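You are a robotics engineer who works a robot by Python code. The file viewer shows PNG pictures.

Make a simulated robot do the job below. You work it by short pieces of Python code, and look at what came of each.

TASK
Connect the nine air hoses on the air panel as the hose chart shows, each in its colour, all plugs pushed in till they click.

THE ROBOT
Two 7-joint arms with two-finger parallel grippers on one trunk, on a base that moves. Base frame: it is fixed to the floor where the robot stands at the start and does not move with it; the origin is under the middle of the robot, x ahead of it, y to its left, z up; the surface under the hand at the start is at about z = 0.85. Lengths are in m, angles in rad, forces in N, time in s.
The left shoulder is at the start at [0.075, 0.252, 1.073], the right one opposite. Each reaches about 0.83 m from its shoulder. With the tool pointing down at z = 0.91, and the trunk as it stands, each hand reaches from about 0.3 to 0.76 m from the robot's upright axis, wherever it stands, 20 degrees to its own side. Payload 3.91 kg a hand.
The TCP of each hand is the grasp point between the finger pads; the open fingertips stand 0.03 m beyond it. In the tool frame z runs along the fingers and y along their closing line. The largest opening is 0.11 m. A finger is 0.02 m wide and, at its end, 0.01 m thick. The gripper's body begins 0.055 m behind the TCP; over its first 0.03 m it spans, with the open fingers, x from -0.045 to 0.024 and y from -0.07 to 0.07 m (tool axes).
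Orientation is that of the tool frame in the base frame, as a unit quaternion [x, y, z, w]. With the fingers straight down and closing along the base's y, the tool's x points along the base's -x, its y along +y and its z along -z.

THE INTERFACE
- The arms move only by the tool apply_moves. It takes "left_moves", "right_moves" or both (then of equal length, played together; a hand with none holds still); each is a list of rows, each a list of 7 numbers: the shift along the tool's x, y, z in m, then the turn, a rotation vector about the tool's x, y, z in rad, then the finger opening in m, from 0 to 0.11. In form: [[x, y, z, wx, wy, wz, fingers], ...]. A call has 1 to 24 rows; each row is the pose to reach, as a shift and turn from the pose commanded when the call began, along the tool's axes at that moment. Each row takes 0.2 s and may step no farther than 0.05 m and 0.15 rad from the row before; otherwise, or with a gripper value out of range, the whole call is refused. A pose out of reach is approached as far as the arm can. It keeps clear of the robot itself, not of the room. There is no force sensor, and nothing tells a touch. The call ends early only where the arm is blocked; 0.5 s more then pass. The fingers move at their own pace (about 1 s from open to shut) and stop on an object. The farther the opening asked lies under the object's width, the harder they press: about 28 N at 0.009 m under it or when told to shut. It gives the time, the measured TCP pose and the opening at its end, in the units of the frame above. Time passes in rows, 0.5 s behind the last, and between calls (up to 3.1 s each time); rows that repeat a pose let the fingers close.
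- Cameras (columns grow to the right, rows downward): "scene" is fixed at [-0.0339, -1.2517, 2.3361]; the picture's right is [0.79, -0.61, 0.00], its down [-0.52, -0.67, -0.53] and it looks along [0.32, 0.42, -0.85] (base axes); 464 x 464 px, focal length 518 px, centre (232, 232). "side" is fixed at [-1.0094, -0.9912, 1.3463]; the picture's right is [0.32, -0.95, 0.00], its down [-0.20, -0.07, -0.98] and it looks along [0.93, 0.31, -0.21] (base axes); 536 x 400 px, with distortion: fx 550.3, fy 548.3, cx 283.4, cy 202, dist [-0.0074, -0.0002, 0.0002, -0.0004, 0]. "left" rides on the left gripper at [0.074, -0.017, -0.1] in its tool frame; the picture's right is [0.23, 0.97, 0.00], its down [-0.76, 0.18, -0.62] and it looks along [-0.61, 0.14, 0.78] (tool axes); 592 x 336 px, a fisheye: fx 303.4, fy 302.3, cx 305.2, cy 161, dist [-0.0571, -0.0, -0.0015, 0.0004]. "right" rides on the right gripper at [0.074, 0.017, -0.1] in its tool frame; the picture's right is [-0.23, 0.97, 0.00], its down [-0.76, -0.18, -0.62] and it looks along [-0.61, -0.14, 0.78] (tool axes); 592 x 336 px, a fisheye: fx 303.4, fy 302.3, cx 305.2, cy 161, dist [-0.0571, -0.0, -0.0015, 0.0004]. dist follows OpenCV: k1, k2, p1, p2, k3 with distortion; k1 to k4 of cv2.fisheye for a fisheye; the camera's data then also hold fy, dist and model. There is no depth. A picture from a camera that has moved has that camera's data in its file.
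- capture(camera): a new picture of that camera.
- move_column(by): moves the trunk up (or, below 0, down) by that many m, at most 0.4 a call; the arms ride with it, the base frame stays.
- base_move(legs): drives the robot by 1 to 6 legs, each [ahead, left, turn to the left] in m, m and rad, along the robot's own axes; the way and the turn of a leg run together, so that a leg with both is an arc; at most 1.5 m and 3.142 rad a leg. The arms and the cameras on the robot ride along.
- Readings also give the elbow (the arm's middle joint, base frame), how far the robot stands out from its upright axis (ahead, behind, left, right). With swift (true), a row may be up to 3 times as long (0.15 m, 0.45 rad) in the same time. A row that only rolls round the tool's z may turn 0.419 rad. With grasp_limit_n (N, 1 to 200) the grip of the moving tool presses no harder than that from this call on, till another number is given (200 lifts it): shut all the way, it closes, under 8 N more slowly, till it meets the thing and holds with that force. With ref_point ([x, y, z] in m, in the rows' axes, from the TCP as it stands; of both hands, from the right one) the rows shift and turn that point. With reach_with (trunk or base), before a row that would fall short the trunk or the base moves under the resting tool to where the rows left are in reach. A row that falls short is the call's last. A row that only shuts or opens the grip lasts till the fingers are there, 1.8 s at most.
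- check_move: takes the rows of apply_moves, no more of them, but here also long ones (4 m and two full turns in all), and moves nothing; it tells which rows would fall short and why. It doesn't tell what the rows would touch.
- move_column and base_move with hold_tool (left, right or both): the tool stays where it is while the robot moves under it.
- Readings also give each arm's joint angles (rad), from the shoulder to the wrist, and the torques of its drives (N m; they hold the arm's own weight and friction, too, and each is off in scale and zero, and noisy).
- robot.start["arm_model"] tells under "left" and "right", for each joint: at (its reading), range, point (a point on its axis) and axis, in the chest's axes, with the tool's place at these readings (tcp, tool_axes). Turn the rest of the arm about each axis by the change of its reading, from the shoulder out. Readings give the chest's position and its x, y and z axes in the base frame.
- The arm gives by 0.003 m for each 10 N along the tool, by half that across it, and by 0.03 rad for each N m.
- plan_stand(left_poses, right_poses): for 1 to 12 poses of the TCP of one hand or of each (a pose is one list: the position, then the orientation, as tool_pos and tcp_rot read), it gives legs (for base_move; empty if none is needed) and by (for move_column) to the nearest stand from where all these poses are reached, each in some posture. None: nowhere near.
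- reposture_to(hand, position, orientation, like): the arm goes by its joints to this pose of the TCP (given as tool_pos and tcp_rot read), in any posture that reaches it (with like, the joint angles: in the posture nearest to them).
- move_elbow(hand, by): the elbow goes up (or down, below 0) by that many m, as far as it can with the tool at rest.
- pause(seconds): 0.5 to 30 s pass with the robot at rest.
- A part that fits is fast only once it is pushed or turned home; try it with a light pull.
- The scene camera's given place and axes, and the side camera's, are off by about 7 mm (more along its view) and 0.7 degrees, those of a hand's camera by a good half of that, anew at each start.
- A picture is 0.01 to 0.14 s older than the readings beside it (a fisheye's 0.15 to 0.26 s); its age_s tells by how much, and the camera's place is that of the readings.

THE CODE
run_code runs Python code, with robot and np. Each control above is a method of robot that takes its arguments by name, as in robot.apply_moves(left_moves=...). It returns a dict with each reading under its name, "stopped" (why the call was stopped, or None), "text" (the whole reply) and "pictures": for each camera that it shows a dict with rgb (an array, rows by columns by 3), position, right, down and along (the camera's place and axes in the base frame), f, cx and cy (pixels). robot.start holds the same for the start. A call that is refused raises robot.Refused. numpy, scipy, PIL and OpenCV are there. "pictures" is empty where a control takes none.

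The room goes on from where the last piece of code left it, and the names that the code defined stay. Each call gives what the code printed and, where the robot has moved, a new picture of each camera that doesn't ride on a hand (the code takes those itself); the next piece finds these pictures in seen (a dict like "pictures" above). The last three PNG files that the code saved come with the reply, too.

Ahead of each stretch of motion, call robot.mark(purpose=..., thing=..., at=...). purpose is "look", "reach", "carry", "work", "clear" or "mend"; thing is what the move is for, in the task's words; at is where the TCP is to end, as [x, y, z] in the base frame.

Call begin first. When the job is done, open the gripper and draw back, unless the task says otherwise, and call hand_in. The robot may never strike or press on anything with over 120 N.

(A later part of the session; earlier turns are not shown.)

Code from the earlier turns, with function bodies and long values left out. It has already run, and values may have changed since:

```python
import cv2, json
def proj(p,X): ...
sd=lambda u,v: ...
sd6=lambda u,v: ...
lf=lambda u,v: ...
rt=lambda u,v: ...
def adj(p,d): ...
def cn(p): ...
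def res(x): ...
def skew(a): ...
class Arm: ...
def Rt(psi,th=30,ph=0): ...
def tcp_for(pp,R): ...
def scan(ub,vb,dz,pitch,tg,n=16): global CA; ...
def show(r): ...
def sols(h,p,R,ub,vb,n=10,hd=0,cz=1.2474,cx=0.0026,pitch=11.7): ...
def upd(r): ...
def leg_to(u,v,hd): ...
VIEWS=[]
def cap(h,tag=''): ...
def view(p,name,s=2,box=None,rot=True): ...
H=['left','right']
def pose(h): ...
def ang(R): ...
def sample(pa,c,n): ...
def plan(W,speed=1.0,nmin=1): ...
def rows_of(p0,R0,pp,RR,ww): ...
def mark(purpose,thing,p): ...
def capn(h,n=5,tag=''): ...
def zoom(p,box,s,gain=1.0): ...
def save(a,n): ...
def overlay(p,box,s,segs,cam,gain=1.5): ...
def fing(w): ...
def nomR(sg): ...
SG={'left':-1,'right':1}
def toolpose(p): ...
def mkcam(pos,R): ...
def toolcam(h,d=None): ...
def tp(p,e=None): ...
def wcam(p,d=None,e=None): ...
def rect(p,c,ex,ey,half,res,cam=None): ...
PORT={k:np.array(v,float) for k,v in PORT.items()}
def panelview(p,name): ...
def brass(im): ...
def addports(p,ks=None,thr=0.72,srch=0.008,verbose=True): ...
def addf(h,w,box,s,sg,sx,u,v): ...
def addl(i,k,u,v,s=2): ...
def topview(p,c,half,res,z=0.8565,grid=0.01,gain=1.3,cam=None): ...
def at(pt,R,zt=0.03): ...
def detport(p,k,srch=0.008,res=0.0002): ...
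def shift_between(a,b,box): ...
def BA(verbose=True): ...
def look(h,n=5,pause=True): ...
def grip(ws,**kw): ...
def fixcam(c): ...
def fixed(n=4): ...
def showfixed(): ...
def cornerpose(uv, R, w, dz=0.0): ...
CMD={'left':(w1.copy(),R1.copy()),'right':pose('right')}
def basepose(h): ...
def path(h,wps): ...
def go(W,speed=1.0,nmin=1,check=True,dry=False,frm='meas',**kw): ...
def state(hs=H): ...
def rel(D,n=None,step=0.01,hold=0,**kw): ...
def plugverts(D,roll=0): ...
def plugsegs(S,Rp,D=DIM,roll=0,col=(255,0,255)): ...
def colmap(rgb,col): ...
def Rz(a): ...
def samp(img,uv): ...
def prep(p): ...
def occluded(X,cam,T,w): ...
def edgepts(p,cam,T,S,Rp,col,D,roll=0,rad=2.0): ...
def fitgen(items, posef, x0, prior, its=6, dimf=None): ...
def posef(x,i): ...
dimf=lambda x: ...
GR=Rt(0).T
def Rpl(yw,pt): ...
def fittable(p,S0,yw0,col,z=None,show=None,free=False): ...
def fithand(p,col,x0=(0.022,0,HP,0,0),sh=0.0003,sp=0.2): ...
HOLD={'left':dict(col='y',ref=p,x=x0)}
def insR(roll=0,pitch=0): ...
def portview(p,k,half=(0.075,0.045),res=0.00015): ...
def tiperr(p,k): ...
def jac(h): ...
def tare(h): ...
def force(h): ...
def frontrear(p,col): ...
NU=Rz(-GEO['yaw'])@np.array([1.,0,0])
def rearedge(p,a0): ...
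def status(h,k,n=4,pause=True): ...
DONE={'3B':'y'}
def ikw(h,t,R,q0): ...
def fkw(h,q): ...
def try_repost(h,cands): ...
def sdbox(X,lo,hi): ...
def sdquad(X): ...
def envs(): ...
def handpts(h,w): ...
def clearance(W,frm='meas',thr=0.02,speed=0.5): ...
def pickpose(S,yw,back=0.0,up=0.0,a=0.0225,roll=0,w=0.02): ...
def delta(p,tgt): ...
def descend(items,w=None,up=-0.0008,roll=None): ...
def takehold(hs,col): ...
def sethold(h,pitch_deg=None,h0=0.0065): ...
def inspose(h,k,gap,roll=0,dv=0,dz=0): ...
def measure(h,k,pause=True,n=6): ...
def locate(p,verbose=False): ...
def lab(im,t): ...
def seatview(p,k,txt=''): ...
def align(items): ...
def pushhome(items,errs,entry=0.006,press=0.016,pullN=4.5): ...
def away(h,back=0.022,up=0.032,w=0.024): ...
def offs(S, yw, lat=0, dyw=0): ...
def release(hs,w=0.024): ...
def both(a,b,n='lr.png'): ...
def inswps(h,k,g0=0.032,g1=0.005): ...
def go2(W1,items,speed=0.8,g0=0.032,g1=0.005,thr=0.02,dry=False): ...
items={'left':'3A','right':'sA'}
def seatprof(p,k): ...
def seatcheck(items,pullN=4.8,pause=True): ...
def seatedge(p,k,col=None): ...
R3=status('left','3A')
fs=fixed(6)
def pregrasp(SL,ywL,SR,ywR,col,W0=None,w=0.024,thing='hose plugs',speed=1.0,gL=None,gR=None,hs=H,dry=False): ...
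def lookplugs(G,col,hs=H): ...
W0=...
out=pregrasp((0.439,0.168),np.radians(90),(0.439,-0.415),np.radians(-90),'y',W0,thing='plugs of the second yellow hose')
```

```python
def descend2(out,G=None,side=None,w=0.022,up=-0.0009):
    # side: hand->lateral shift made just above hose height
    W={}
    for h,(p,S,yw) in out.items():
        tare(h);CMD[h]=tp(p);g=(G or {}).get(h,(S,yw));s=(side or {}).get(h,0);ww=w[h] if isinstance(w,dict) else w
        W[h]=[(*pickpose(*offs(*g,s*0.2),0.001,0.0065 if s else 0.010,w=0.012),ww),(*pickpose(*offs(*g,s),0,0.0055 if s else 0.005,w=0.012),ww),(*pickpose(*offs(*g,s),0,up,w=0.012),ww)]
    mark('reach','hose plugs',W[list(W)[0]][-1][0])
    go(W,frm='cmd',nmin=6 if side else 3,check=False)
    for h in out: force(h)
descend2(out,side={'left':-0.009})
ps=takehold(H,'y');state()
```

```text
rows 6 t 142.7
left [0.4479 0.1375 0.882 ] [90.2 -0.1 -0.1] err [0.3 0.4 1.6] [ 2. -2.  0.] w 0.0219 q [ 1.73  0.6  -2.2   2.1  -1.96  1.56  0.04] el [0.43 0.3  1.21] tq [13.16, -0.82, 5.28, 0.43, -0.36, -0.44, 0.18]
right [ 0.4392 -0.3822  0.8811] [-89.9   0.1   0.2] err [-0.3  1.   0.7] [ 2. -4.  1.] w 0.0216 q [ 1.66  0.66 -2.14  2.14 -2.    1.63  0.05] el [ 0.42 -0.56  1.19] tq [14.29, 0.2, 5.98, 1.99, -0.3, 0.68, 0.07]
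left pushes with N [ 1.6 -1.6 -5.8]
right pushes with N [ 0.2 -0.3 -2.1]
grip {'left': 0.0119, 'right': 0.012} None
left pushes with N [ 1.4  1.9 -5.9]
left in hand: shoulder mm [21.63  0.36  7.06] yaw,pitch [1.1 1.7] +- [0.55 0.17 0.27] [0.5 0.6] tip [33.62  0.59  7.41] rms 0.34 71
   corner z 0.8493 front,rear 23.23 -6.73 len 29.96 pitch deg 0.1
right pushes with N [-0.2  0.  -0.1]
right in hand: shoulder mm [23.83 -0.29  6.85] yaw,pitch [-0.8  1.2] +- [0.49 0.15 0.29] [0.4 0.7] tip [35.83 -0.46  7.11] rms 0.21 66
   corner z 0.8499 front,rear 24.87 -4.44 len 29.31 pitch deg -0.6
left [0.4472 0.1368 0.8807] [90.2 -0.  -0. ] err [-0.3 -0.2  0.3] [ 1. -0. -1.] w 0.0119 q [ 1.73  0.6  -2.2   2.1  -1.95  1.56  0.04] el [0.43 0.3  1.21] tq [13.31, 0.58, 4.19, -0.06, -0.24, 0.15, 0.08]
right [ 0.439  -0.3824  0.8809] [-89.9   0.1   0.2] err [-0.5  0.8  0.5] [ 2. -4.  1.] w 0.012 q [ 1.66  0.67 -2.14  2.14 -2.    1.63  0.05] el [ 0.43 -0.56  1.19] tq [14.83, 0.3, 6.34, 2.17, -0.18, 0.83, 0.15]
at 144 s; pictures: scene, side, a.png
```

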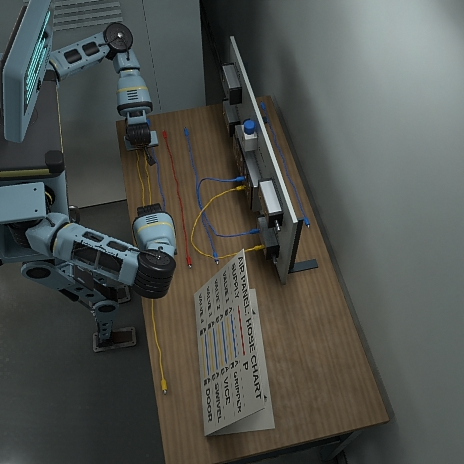

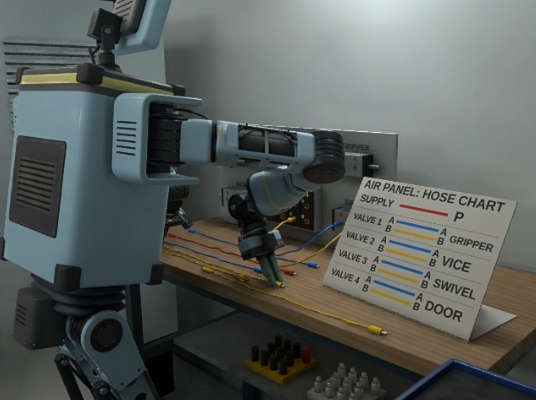

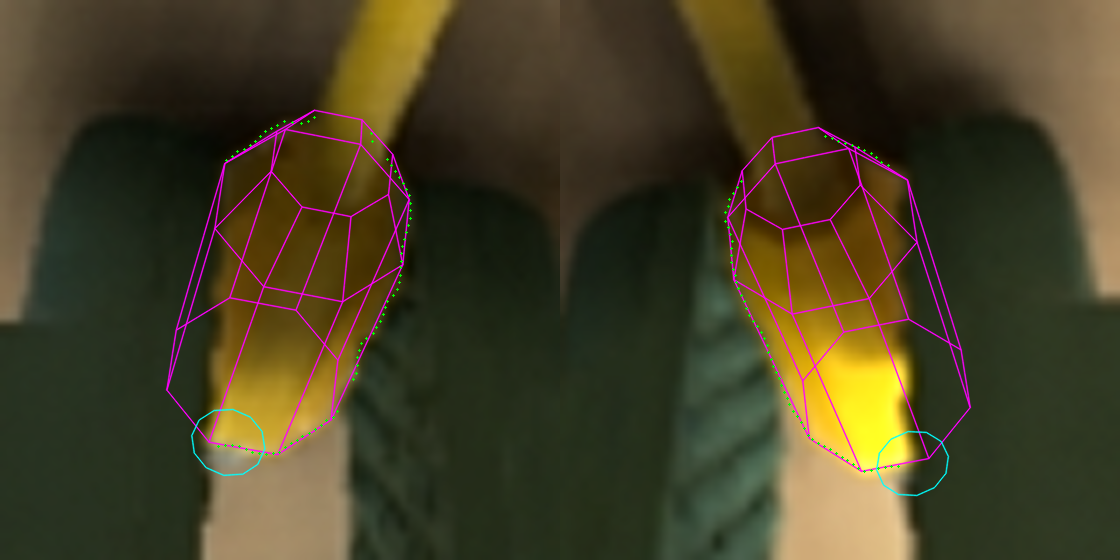

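```python
def go2(W1,items,speed=0.8,g0=0.02,g1=0.005,thr=0.02,dry=False,frm='cmd'):
    W={h:W1[h]+inswps(h,items[h],g0,g1) for h in items}
    clearance({h:W[h]+[(*inspose(h,items[h],-0.013),0)] for h in W},thr=thr,frm=frm)
    c=go({h:W[h]+[(*inspose(h,items[h],-0.02),0)] for h in W},dry=True,frm=frm)
    if dry or 'short' in c['text']: return None
    mark('carry','hose plugs to ports '+' and '.join(items.values()),W[list(W)[0]][-1][0])
    go(W,speed=speed,frm=frm);errs,ps=align(items)
    save(np.vstack([portview(ps[h],items[h],(0.075,0.035),0.00015) for h in items]),'a.png');save(np.vstack([zoom(ps[h],(0,0,592,280),2) for h in items]),'lr.png');return errs
def above(h,k,back=0.03,up=0.05,dv=0):
    t,R=inspose(h,k,0.02+back);return (t+[0,dv,up],R,0)
sethold('left',0,0.0066);sethold('right',0,0.0064)
items={'left':'vB','right':'2B'}
W1={'left':[((0.46,0.12,0.95),Rt(75),0),((0.56,0.10,1.02),Rt(30),0),above('left','vB',0.03,0.03)],'right':[((0.455,-0.35,0.95),Rt(-75),0),((0.55,-0.21,1.06),Rt(-30),0),above('right','2B',0.025,0.06,0.005)]}
errs=go2(W1,items);fs=fixed();save(zoom(fs[0],(120,90,300,310),4,1.2),'sc.png')
```

```text
left a 22.8 tip h 6.6 pitch 0.0
right a 24.9 tip h 6.4 pitch 0.0
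left clear: {'vice': (0.004, 'finger', '34/34')} end q [ 1.96  0.57 -2.18  1.54 -1.93  0.8  -1.94] el [0.44 0.29 1.28]
right clear: {'valve': (0.006, 'finger', '34/34')} end q [ 1.75  0.06 -1.94  1.21 -2.01  1.05 -1.76] el [ 0.48 -0.36  1.22]
17 every row is in reach
rows 20 t 148.2
left [0.7126 0.0989 0.9741] [-0.3 -0.1  0. ] err [ 0.  -0.7 -0.6] [ 1. -2. -0.] w 0.0119 q [ 1.97  0.6  -2.17  1.63 -2.    0.83 -1.87] el [0.43 0.3  1.28] tq [18.66, -0.27, 7.18, -2.08, -0.45, -0.28, 0.08]
right [ 0.7096 -0.1145  0.9567] [-0.4 -0.3 -0. ] err [0.2 0.5 0.8] [-0. -5. -3.] w 0.012 q [ 1.76  0.09 -1.94  1.31 -2.05  1.09 -1.69] el [ 0.48 -0.37  1.23] tq [20.95, 0.07, 7.93, -0.53, -0.73, 0.2, 0.13]
92 left 1A:-0.4,0.7(0.97) 1B:-0.2,0.6(0.96) 2A:-0.4,0.8(0.94) 2B:-0.1,0.7(0.87) P:0.1,0.7(0.98) vA:0.7,0.9(0.98)
pose corr [ 0.5 -0.4 -1.  -0.5  0.1  0.2]
   w 0.0119 front/rear change mm 0.14 1.28
left vB tip rel. port mm [-4.67 -0.39 -1.82] axis yaw,pitch [-0.   0.1]
93 right 1B:-0.7,-0.4(0.97) P:-0.8,-0.7(0.98)
pose corr [-0.1  0.7  0.5  0.3 -0.1  0.1]
   w 0.012 front/rear change mm 0.04 0.17
right 2B tip rel. port mm [-4.26  1.38  2.3 ] axis yaw,pitch [-0.   0.4]
at 149 s; pictures: scene, side, a.png, lr.png, sc.png
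```

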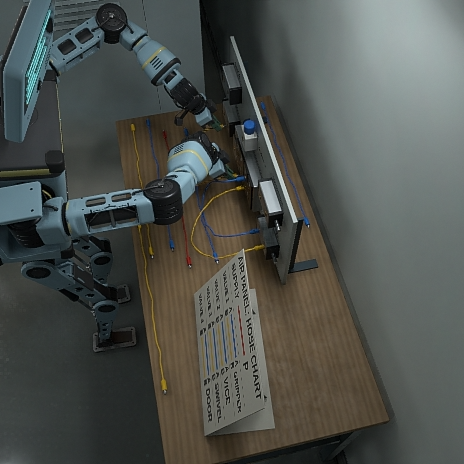

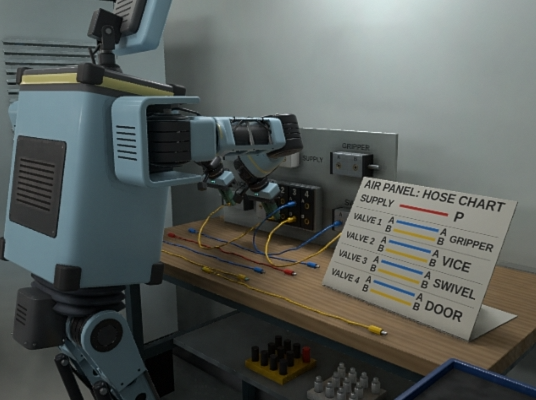

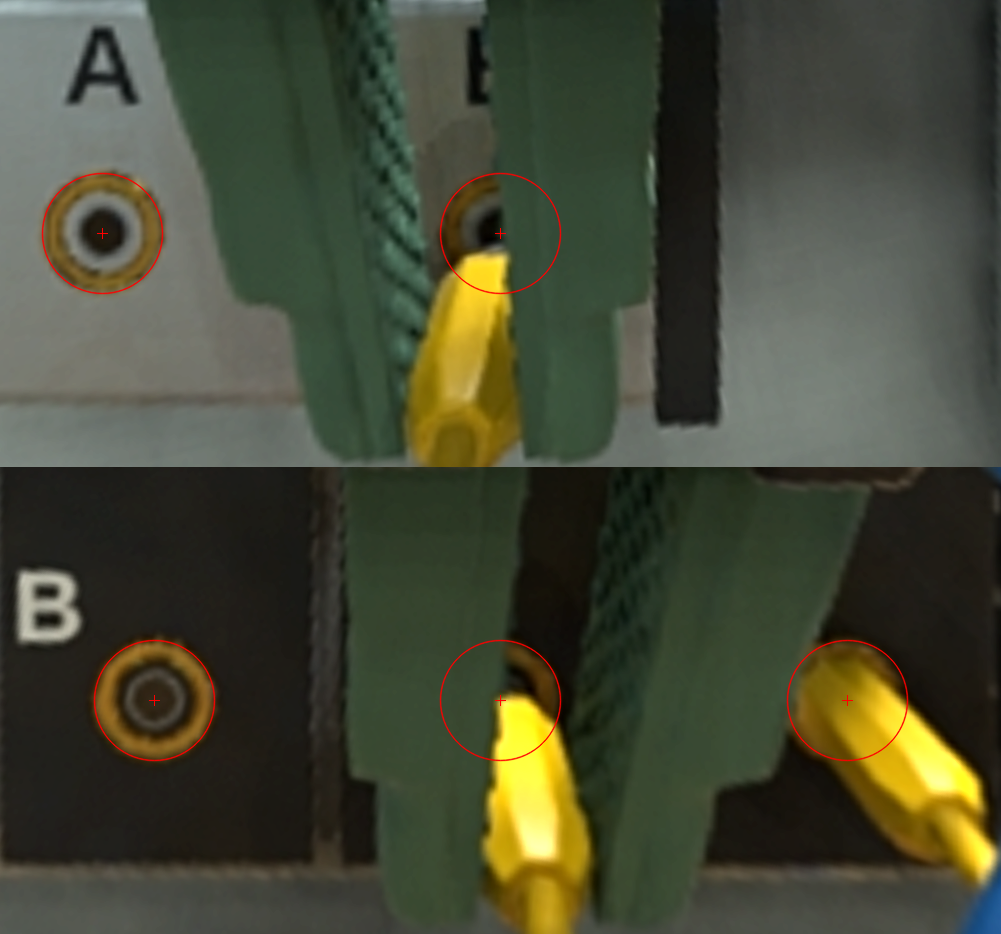

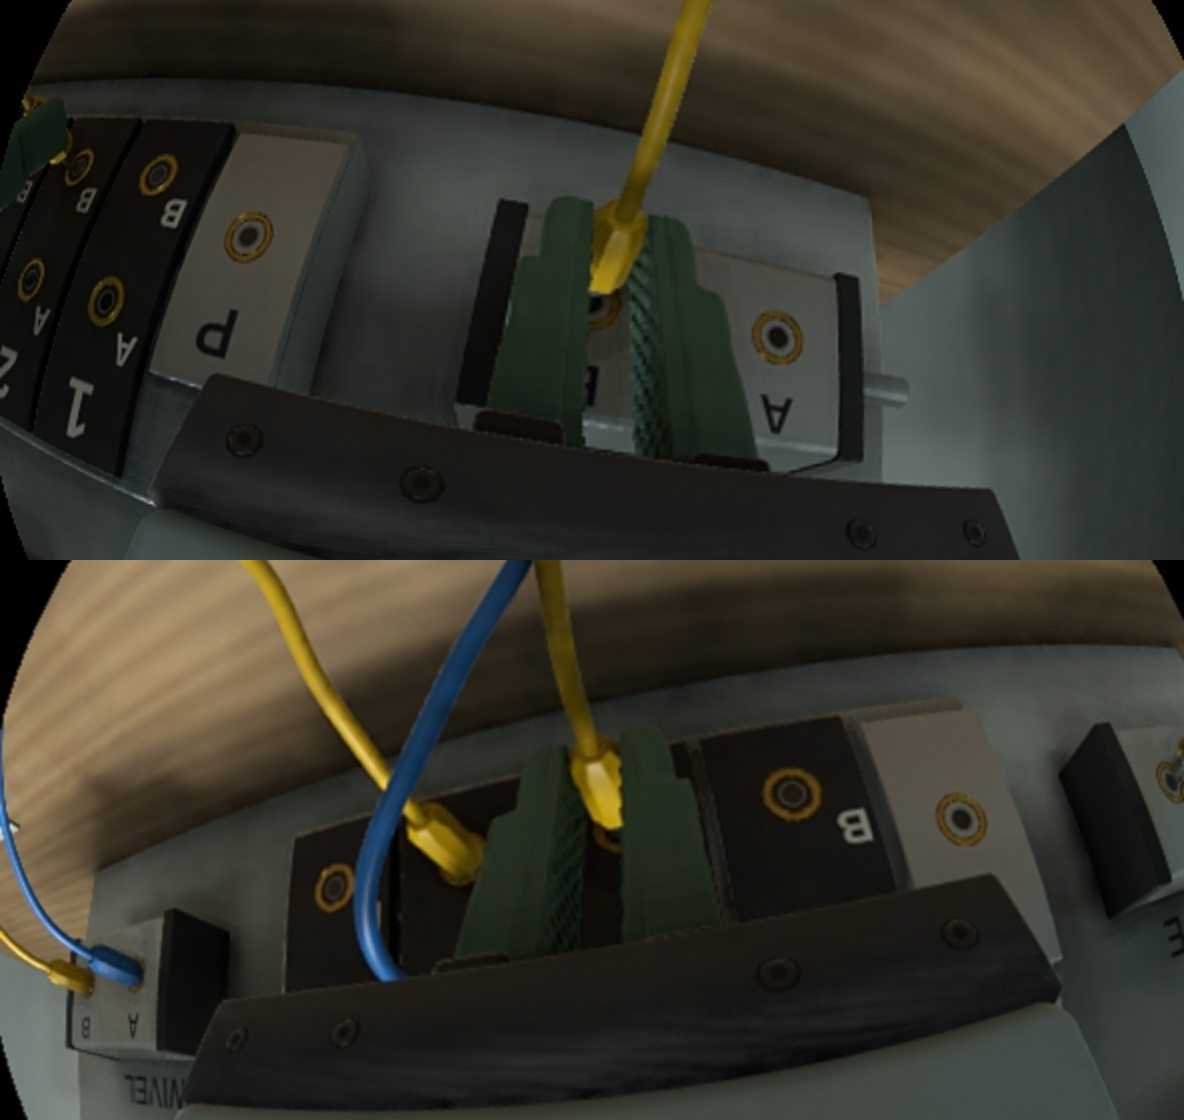

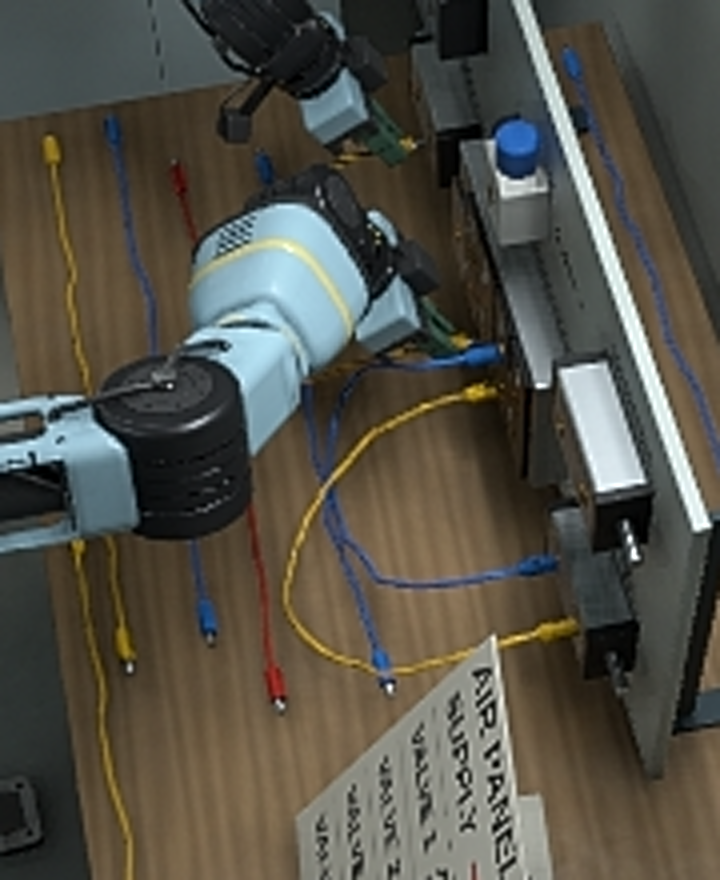

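```python
import inspect
print(items, errs)
ok=pushhome(items,errs)
print(ok)
print(DONE)
```

```text
{'left': 'vB', 'right': '2B'} {'left': array([-0.0047, -0.0004, -0.0018]), 'right': array([-0.0043,  0.0014,  0.0023])}
left moved mm [3.2 1.7 1.3] asked [2.7 0.3 1.5]
right moved mm [ 1.3 -0.5 -0.8] asked [ 2.3 -1.1 -1.8]
left [0.7155 0.1009 0.9754] [-0.2 -0.1  0. ] err [ 0.3  0.9 -0.8] [ 0. -3.  1.] w 0.0119 q [ 1.97  0.6  -2.17  1.62 -1.99  0.82 -1.88] el [0.43 0.3  1.28] tq [18.79, -1.08, 7.5, -2.19, -0.44, -0.2, 0.1]
right [ 0.7107 -0.1151  0.9562] [-0.4 -0.3 -0. ] err [-0.9  1.   2.2] [-0. -5. -3.] w 0.012 q [ 1.76  0.09 -1.94  1.3  -2.05  1.08 -1.69] el [ 0.48 -0.37  1.23] tq [20.85, -0.35, 7.73, -0.78, -0.72, 0.15, 0.15]
94 left 1A:-0.2,0.8(0.97) 1B:-0.0,0.7(0.96) 2A:-0.5,0.8(0.94) 2B:0.0,0.7(0.87) P:0.4,0.8(0.98) vA:1.0,1.1(0.98)
pose corr [ 0.6 -0.7 -1.2 -0.7  0.1  0.3]
   w 0.0119 front/rear change mm 0.16 1.49
left vB tip rel. port mm [-1.67  0.1   0.05] axis yaw,pitch [-0.   0.1]
95 right 1B:-0.1,0.5(0.98) P:-0.0,0.3(0.98)
pose corr [-0.2  0.  -0.4  0.   0.1 -0. ]
   w 0.012 front/rear change mm 0.02 0.08
right 2B tip rel. port mm [-3.36  0.3  -0.21] axis yaw,pitch [-0.1  0.3]
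left moved mm [ 6.7 -1.6  0.4] asked [ 7.7 -0.1 -0. ]
right moved mm [ 6.9 -1.2 -0.1] asked [ 9.4 -0.3  0.2]
left [0.7221 0.0991 0.9758] [-0.2 -0.1  0. ] err [-0.8 -0.7 -0.3] [ 0. -3.  1.] w 0.0119 q [ 1.96  0.58 -2.17  1.58 -1.96  0.82 -1.91] el [0.44 0.3  1.28] tq [18.57, -0.82, 7.46, -2.97, -0.63, -0.41, 0.13]
right [ 0.7176 -0.1164  0.956 ] [-0.3 -0.   0.1] err [-3.5  0.1  1.8] [ 2. -0.  0.] w 0.012 q [ 1.75  0.08 -1.93  1.26 -2.03  1.07 -1.73] el [ 0.49 -0.37  1.23] tq [20.54, 0.86, 7.75, -2.32, -1.01, -0.12, 0.1]
left pushes with N [ 4.  -0.1 -2.5]
left depth about 5.0
right pushes with N [ 5.2  1.1 -3.3]
right depth about 3.6
left moved mm [ 7.1 -0.5  0.5] asked [16.  -0.1  0. ]
right moved mm [8.2 0.1 1.2] asked [16.  -0.1  0. ]
left [0.7291 0.0986 0.9763] [-0.2  0.6  0.1] err [-9.8 -1.2  0.2] [ 2. 10.  0.] w 0.0118 q [ 1.95  0.56 -2.16  1.52 -1.91  0.81 -1.97] el [0.44 0.29 1.28] tq [22.52, -1.58, 9.82, -6.69, -2.16, -1.61, 0.1]
right [ 0.7258 -0.1162  0.9572] [-0.4  0.7 -0. ] err [-11.3   0.3   3. ] [-0. 12. -2.] w 0.012 q [ 1.74  0.06 -1.92  1.18 -1.99  1.06 -1.8 ] el [ 0.48 -0.36  1.22] tq [25.92, 0.9, 9.26, -4.95, -2.72, -1.13, 0.11]
left pushes with N [19.4 -1.9 -3.4]
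left vB tip rel. port mm [12.43 -0.25  0.04] axis yaw,pitch [ 0.1 -0.8]
   slip in fingers mm -2.89
right pushes with N [16.1  4.2 -0.7]
right 2B tip rel. port mm [11.72  0.34  0.43] axis yaw,pitch [-0.  -0.8]
   slip in fingers mm 0.24
NOT HOME {'left': np.float64(0.006802014982062696), 'right': np.float64(0.0064034983945930775)} {'left': (np.float64(0.009622700358993031), np.float64(19.396493776211603)), 'right': (np.float64(0.012785477959827467), np.float64(16.085372502366326))}
False
{'3B': 'y', 'sB': 'y', '3A': 'b', 'sA': 'b'}
at 153 s; pictures: scene, side, b.png
```

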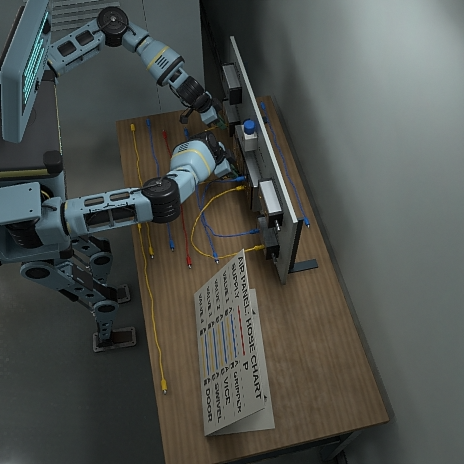

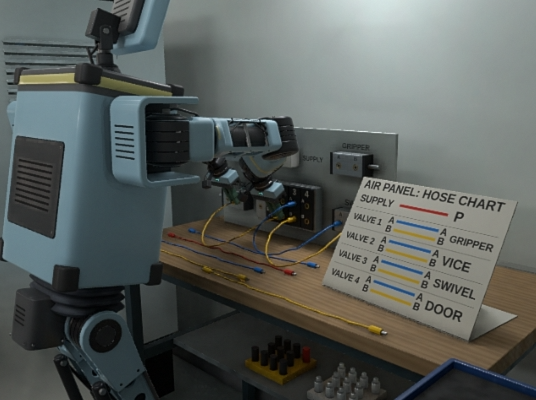

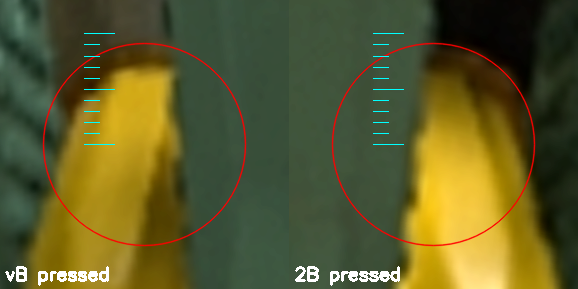

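```python
def seatcheck(items,pullN=4.8,pause=True):
    hs=list(items);nm=' and '.join(items.values())
    if pause: upd(robot.pause(seconds=0.5))
    R1={h:status(h,items[h],pause=False) for h in hs};E1={h:seatedge(R1[h][0],items[h]) for h in hs}
    dep=lambda R:R[1][0]+R[1][2]/0.52
    if any(dep(R1[h])<0.0108 or R1[h][2][0]<13 or E1[h]<0.0062 for h in hs):
        save(np.hstack([seatview(R1[h][0],items[h],'pressed') for h in hs]),'b.png');print('NOT HOME',E1,{h:(dep(R1[h]),R1[h][2][0]) for h in hs});return False
    mark('work','light pull on the plug in port '+nm,pose(hs[0])[0])
    rel({h:(-NU*min(0.0125,(R1[h][2][0]+pullN)/1900),) for h in hs},n=3)
    F={h:force(h)[0] for h in hs};more={h:(-NU*min(0.002,(F[h]+pullN)/2100),) for h in hs if F[h]>-2.8}
    if more: rel(more,n=1)
    upd(robot.pause(seconds=0.5));R2={h:status(h,items[h],pause=False) for h in hs};E2={h:seatedge(R2[h][0],items[h]) for h in hs}
    save(np.hstack([seatview(R[h][0],items[h],'%.0fN'%R[h][2][0]) for h in hs for R in(R1,R2)]),'b.png');ok=True
    for h in hs:
        d1=dep(R1[h]);d2=dep(R2[h]);print('>>',h,items[h],'depth',round(d1*1e3,2),round(d2*1e3,2),'edge',round(E1[h]*1e3,2),round(E2[h]*1e3,2),'forces',R1[h][2][0].round(1),R2[h][2][0].round(1))
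        if d1-d2<0.0012 and E2[h]>0.006: DONE[items[h]]=HOLD[h]['col']
        else: ok=False
    return ok
ok=seatcheck(items,4.5,pause=False);print(ok,DONE)
```

```text
left pushes with N [19.4 -1.9 -3.4]
left vB tip rel. port mm [12.43 -0.25  0.04] axis yaw,pitch [ 0.1 -0.8]
   slip in fingers mm -2.9
right pushes with N [16.1  4.2 -0.7]
right 2B tip rel. port mm [11.72  0.34  0.43] axis yaw,pitch [-0.  -0.8]
   slip in fingers mm 0.26
left moved mm [-0.4  0.2 -0.5] asked [-12.5   0.1  -0. ]
right moved mm [-0.5 -0.2 -0.5] asked [-10.8   0.1  -0. ]
left [0.7287 0.0989 0.9758] [-0.3 -0.2 -0.1] err [ 2.3 -1.  -0.3] [-1. -3. -1.] w 0.0118 q [ 1.95  0.58 -2.16  1.56 -1.96  0.81 -1.93] el [0.43 0.29 1.28] tq [18.09, -0.54, 7.13, -1.63, -0.06, 0.09, 0.1]
right [ 0.7253 -0.1164  0.9567] [-0.2  0.1  0.3] err [-0.9  0.   2.5] [5. 3. 1.] w 0.012 q [ 1.75  0.08 -1.93  1.23 -2.02  1.06 -1.75] el [ 0.49 -0.37  1.22] tq [20.85, 0.34, 7.11, -0.58, -0.5, 0.43, 0.18]
left pushes with N [-2.1  0.8 -0.2]
right pushes with N [-0.6 -0.8 -0.8]
left moved mm [ 1.5  1.1 -1.2] asked [-1.1  0.  -0. ]
right moved mm [ 0.5  0.6 -0.4] asked [-1.8  0.  -0. ]
left [0.7301 0.1    0.9746] [-0.3 -0.3 -0. ] err [ 4.9  0.1 -1.5] [-1. -5. -1.] w 0.0118 q [ 1.95  0.58 -2.16  1.56 -1.96  0.81 -1.93] el [0.44 0.29 1.28] tq [18.3, -0.05, 6.39, -0.06, 0.37, 0.41, 0.13]
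right [ 0.7258 -0.1159  0.9563] [-0.2 -0.2  0.3] err [1.5 0.6 2.1] [ 5. -4.  0.] w 0.012 q [ 1.75  0.08 -1.93  1.23 -2.03  1.06 -1.75] el [ 0.49 -0.37  1.22] tq [20.13, 0.02, 6.69, 0.2, -0.08, 0.77, 0.2]
left pushes with N [-6.1  1.8  1. ]
left vB tip rel. port mm [12.47 -0.15  0.09] axis yaw,pitch [-0.1  0.4]
   slip in fingers mm -2.83
right pushes with N [-5.7 -1.7 -0.2]
right 2B tip rel. port mm [11.96  0.45  0.34] axis yaw,pitch [0.1 0.4]
   slip in fingers mm 0.11
>> left vB depth 12.51 12.65 edge 6.8 6.51 forces 19.4 -6.1
>> right 2B depth 12.54 12.61 edge 6.39 6.21 forces 16.1 -5.7
True {'3B': 'y', 'sB': 'y', '3A': 'b', 'sA': 'b', 'vB': 'y', '2B': 'y'}
at 154 s; pictures: scene, side, b.png
```

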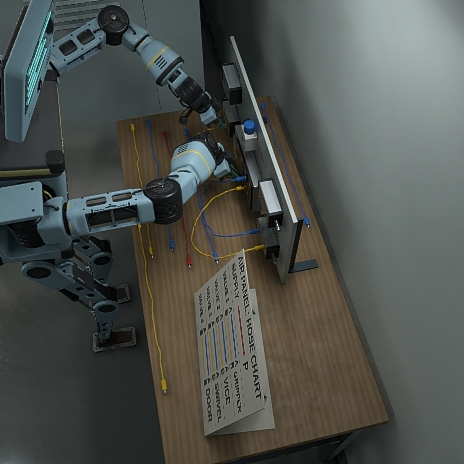

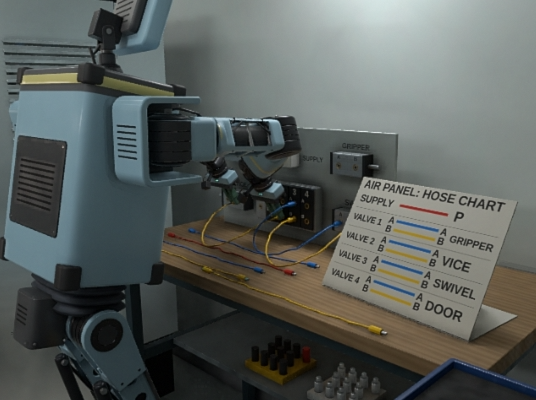

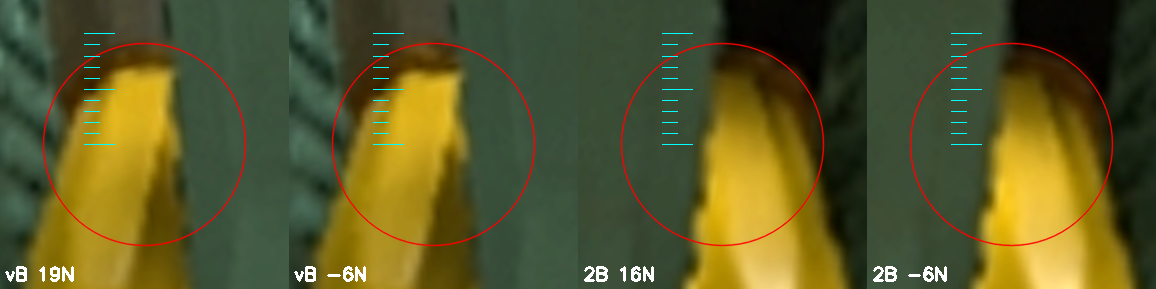

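```python
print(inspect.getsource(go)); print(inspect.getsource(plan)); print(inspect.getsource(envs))
a,b=showfixed()
save(topview(a,(0.6,-0.2),(0.6,0.3),0.001,z=0.853,grid=0.1),'a.png')
```

```text
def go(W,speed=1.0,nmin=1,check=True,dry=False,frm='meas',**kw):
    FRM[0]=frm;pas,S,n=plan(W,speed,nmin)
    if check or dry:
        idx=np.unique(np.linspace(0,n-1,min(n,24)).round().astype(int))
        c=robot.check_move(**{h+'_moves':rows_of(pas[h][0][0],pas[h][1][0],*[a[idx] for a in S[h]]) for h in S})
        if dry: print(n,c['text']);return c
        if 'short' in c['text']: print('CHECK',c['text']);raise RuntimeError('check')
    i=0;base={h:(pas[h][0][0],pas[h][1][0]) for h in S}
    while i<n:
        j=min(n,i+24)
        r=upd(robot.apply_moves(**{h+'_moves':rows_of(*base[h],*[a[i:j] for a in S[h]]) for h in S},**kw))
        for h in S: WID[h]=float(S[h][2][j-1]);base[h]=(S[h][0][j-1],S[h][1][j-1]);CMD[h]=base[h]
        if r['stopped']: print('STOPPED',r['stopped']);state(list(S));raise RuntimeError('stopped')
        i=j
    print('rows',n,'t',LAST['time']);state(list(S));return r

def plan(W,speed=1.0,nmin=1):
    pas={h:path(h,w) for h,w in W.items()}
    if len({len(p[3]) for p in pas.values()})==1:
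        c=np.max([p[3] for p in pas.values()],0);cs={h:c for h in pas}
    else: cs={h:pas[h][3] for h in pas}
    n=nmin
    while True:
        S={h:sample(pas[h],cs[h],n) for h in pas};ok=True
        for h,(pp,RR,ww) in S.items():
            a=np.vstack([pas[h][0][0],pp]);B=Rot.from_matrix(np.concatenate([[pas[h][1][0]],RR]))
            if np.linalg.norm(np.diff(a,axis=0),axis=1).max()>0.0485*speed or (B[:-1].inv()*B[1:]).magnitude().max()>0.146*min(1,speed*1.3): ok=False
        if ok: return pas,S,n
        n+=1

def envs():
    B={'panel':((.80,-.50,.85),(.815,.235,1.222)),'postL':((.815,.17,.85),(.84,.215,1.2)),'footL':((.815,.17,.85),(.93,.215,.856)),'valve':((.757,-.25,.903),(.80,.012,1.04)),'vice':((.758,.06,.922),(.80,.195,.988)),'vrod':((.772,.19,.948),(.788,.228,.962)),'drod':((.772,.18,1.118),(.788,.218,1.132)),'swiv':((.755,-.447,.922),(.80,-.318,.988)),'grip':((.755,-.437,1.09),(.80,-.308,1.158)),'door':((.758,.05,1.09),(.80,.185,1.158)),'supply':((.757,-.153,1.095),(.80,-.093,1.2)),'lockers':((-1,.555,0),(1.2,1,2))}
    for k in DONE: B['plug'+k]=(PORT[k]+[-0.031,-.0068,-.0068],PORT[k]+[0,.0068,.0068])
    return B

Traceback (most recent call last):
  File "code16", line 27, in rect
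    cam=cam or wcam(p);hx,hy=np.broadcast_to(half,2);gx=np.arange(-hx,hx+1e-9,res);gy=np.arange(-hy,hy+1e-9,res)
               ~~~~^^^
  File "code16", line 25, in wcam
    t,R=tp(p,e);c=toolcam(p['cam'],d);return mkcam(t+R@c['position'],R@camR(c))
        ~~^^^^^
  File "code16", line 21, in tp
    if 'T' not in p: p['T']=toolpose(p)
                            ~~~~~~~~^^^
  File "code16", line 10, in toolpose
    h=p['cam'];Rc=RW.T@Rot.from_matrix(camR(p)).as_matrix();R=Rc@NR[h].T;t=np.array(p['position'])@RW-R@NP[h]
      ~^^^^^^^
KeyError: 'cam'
at 154 s; pictures: sc.png, sd.png
```

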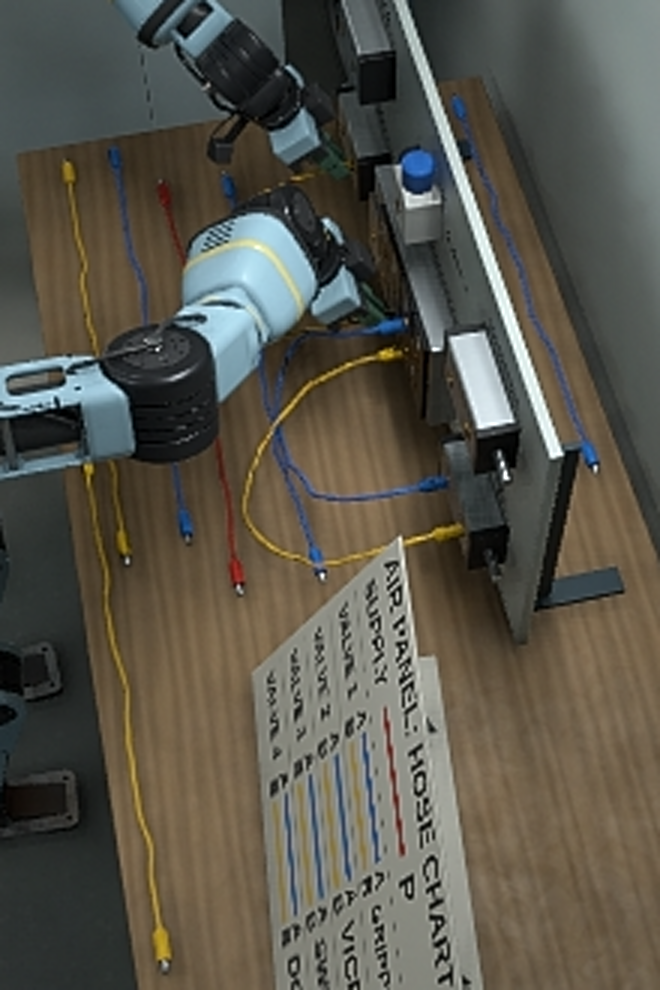

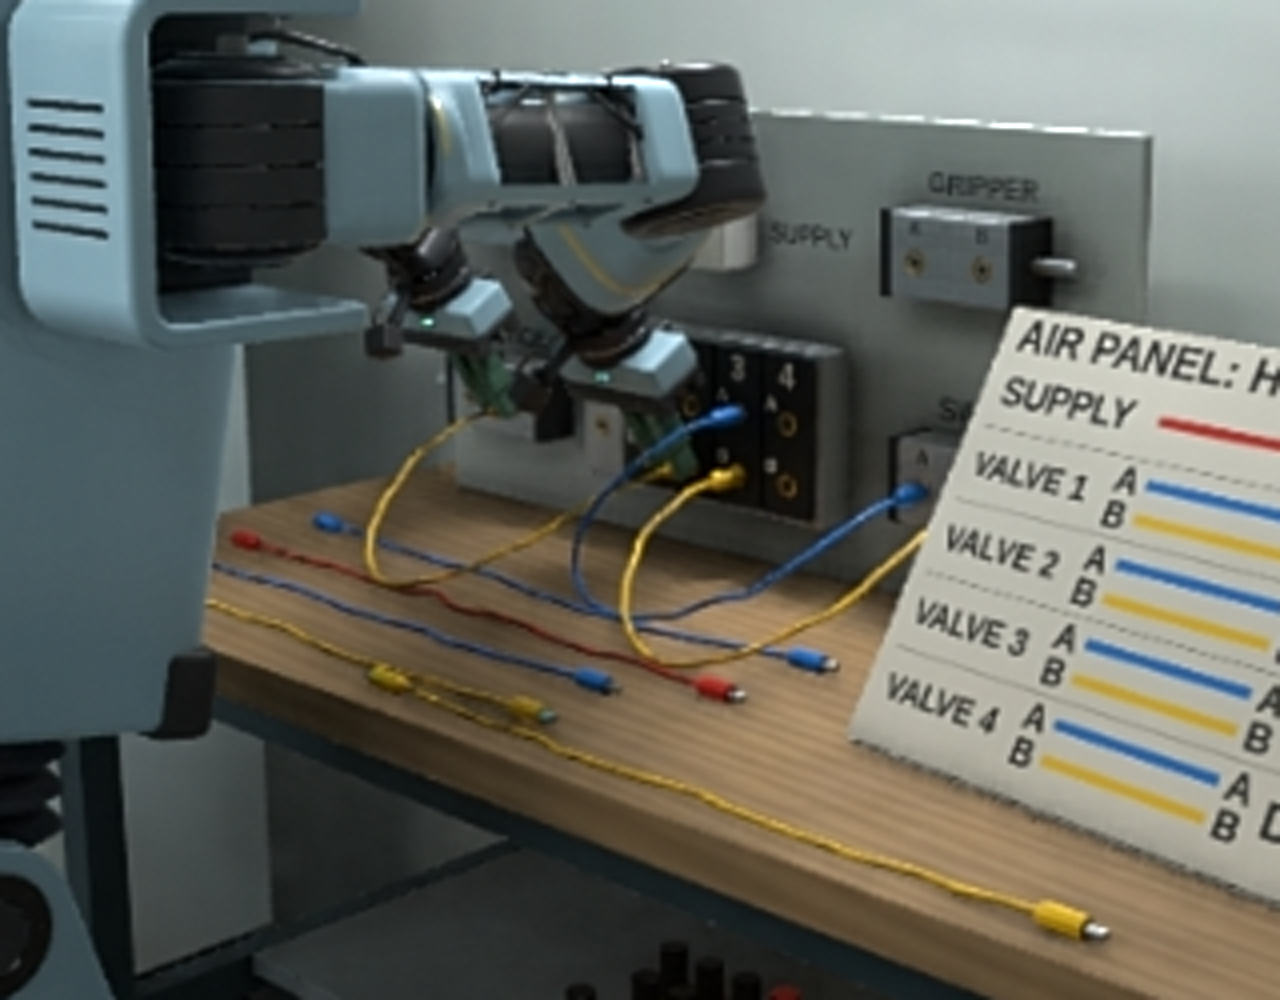

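```python
save(topview(a,(0.6,-0.22),(0.6,0.28),0.001,z=0.8565,grid=0.1,cam=a),'a.png')
save(np.hstack([topview(a,c,(0.06,0.06),0.0003,z=0.8565,grid=0.02,cam=a) for c in [(0.42,0.255),(0.41,-0.297),(0.39,-0.18)]]),'b.png')
print({k:np.round(v,4).tolist() for k,v in PORT.items()}); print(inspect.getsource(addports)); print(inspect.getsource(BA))
```

```text
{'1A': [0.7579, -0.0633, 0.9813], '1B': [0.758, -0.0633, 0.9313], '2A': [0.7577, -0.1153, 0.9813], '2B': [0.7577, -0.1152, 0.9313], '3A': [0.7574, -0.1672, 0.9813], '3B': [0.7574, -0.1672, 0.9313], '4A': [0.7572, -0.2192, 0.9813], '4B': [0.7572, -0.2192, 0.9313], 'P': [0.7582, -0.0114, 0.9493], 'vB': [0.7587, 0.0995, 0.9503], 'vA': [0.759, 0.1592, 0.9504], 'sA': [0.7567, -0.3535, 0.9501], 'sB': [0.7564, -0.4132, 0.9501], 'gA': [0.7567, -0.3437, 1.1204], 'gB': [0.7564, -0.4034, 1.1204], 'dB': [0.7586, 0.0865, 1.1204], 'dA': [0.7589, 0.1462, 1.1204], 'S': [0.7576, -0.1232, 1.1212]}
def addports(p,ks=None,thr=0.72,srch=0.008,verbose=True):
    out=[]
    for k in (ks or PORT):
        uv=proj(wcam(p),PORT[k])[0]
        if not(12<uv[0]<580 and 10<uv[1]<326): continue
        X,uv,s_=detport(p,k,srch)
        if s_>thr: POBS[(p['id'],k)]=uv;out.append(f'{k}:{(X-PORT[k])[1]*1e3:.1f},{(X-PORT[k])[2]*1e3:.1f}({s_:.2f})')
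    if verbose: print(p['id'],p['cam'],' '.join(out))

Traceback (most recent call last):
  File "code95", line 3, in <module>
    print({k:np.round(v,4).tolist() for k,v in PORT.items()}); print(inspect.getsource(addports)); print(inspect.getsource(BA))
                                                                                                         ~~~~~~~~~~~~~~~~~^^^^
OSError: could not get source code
at 154 s; pictures: a.png, b.png
```

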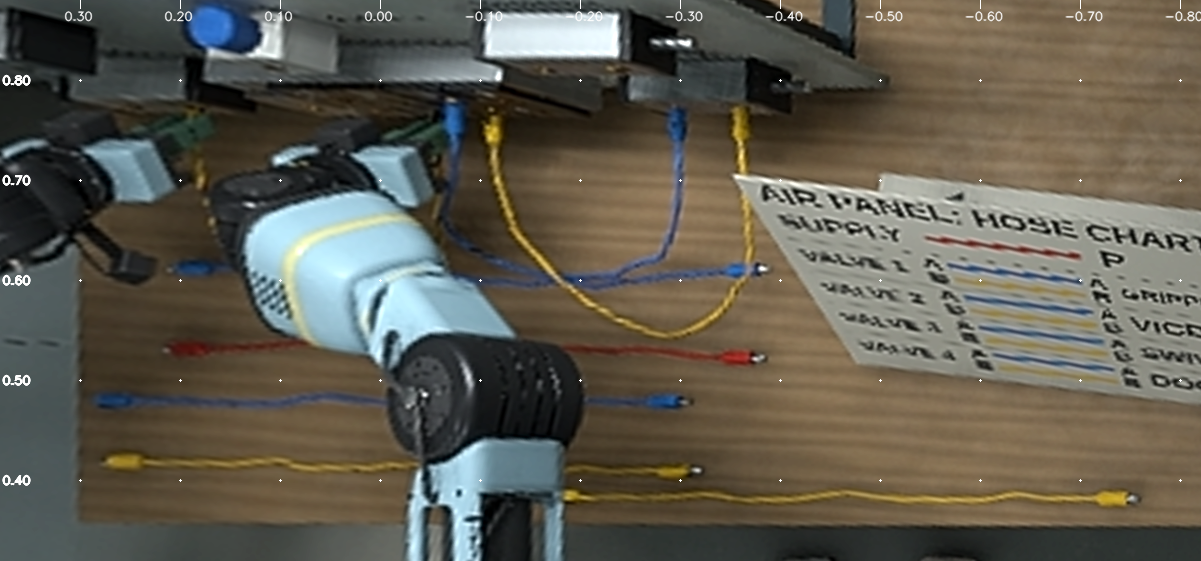

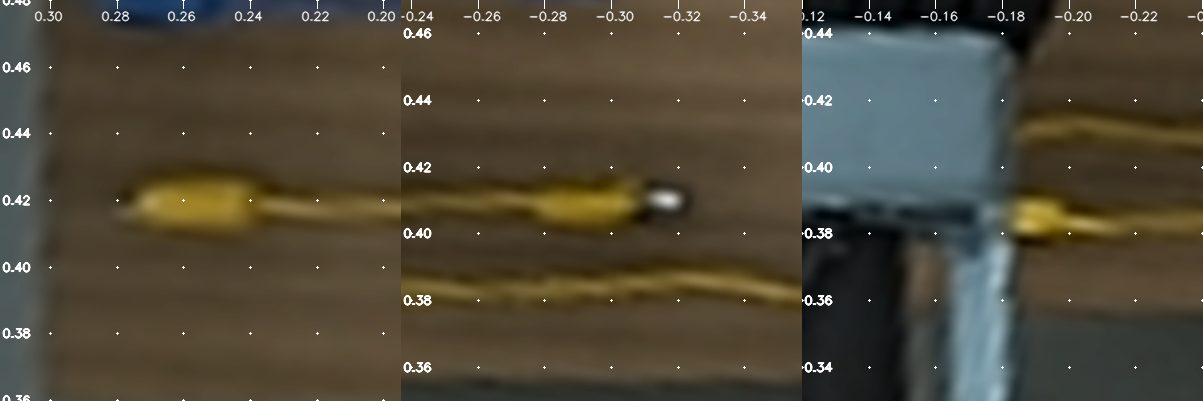

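```python
SL,ywL=(0.423,0.270),np.radians(90);SR,ywR=(0.412,-0.311),np.radians(-89)
W0={'left':[away('left',0.02,0.035),(np.array([0.63,0.15,1.04]),Rt(25),0.024)],'right':[away('right',0.02,0.035),(np.array([0.62,-0.16,1.05]),Rt(-25),0.024)]}
pregrasp(SL,ywL,SR,ywR,'y',W0,dry=True)
```

```text
left clear: {'vice': (0.011, 'finger', '1/27'), 'plugvB': (0.002, 'finger', '1/27')} end q [ 1.82  0.93 -2.36  2.22 -2.14  1.49 -0.12] el [0.36 0.39 1.23]
right clear: {'valve': (0.015, 'finger', '1/27'), 'plug2B': (0.003, 'finger', '1/27')} end q [ 1.6   0.36 -2.07  2.08 -1.88  1.69  0.26] el [ 0.46 -0.46  1.17]
17 every row is in reach
at 154 s; pictures: scene, side
```

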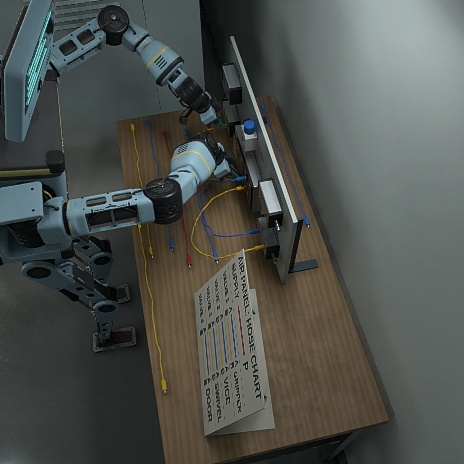

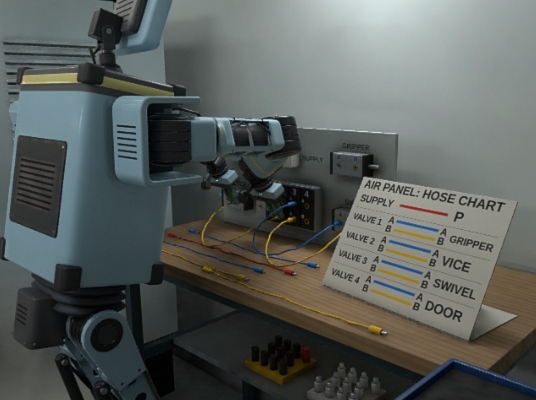

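```python
mark('clear','yellow hose on valve 2 B and VICE B',away('left',0.02,0.035)[0]);release(H)
W0={'left':[away('left',0.02,0.035),(np.array([0.63,0.15,1.04]),Rt(25),0.024)],'right':[away('right',0.02,0.035),(np.array([0.62,-0.16,1.05]),Rt(-25),0.024)]}
out=pregrasp(SL,ywL,SR,ywR,'y',W0,thing='plugs of the third yellow hose')
```

```text
left moved mm [-2.2 -1.1  1.6] asked [ 2. -0.  0.]
right moved mm [-0.9 -0.1  0.6] asked [ 2. -0.  0.]
left [0.7279 0.0989 0.9761] [-0.4  0.1 -0.1] err [ 0.6 -0.9 -0. ] [-2.  1. -3.] w 0.0238 q [ 1.95  0.58 -2.16  1.55 -1.95  0.81 -1.94] el [0.44 0.29 1.28] tq [18.5, -1.15, 7.27, -2.27, -0.36, -0.17, 0.16]
right [ 0.7249 -0.116   0.9568] [-0.2  0.1  0.3] err [-1.5  0.5  2.6] [5. 3. 1.] w 0.0238 q [ 1.75  0.08 -1.92  1.23 -2.02  1.06 -1.76] el [ 0.49 -0.37  1.22] tq [21.02, -0.83, 7.69, -1.02, -0.62, 0.16, 0.16]
left clear: {'vice': (0.014, 'finger', '1/27'), 'plugvB': (0.006, 'finger', '1/27')} end q [ 1.82  0.93 -2.36  2.22 -2.14  1.49 -0.12] el [0.36 0.39 1.23]
right clear: {'valve': (0.016, 'finger', '1/27'), 'plug3A': (0.016, 'finger', '1/27'), 'plug2B': (0.006, 'finger', '1/27')} end q [ 1.6   0.35 -2.07  2.08 -1.88  1.69  0.26] el [ 0.47 -0.46  1.17]
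17 every row is in reach
rows 16 t 159.0
left [0.422  0.2375 0.9007] [90.2 -0.3 -0. ] err [-1.   0.3 -2.6] [ 5. -1.  3.] w 0.0238 q [ 1.76  0.98 -2.23  2.25 -2.13  1.59 -0.16] el [0.35 0.39 1.22] tq [11.54, 0.29, 4.47, 1.72, -0.11, 0.49, 0.05]
right [ 0.4137 -0.2767  0.9037] [-89.1  -0.4   0.4] err [2.3 1.4 0.4] [-7. -7. -2.] w 0.0238 q [ 1.74  0.29 -2.14  2.1  -1.76  1.6   0.3 ] el [ 0.48 -0.44  1.22] tq [15.04, -0.76, 6.5, 1.75, -0.16, 0.63, 0.1]
no ports seen
left shoulder [0.4223 0.2686 0.8568] yaw 89.2 pitch 0.0 rms 0.35 114 | in hand mm [ 24.3  -0.5 -12.8] yaw -1.0
no ports seen
right shoulder [ 0.4131 -0.3112  0.8568] yaw -90.3 pitch 0.0 rms 0.23 111 | in hand mm [ 28.2  -1.1 -15.8] yaw -1.1
at 159 s; pictures: scene, side, a.png, lr.png
```

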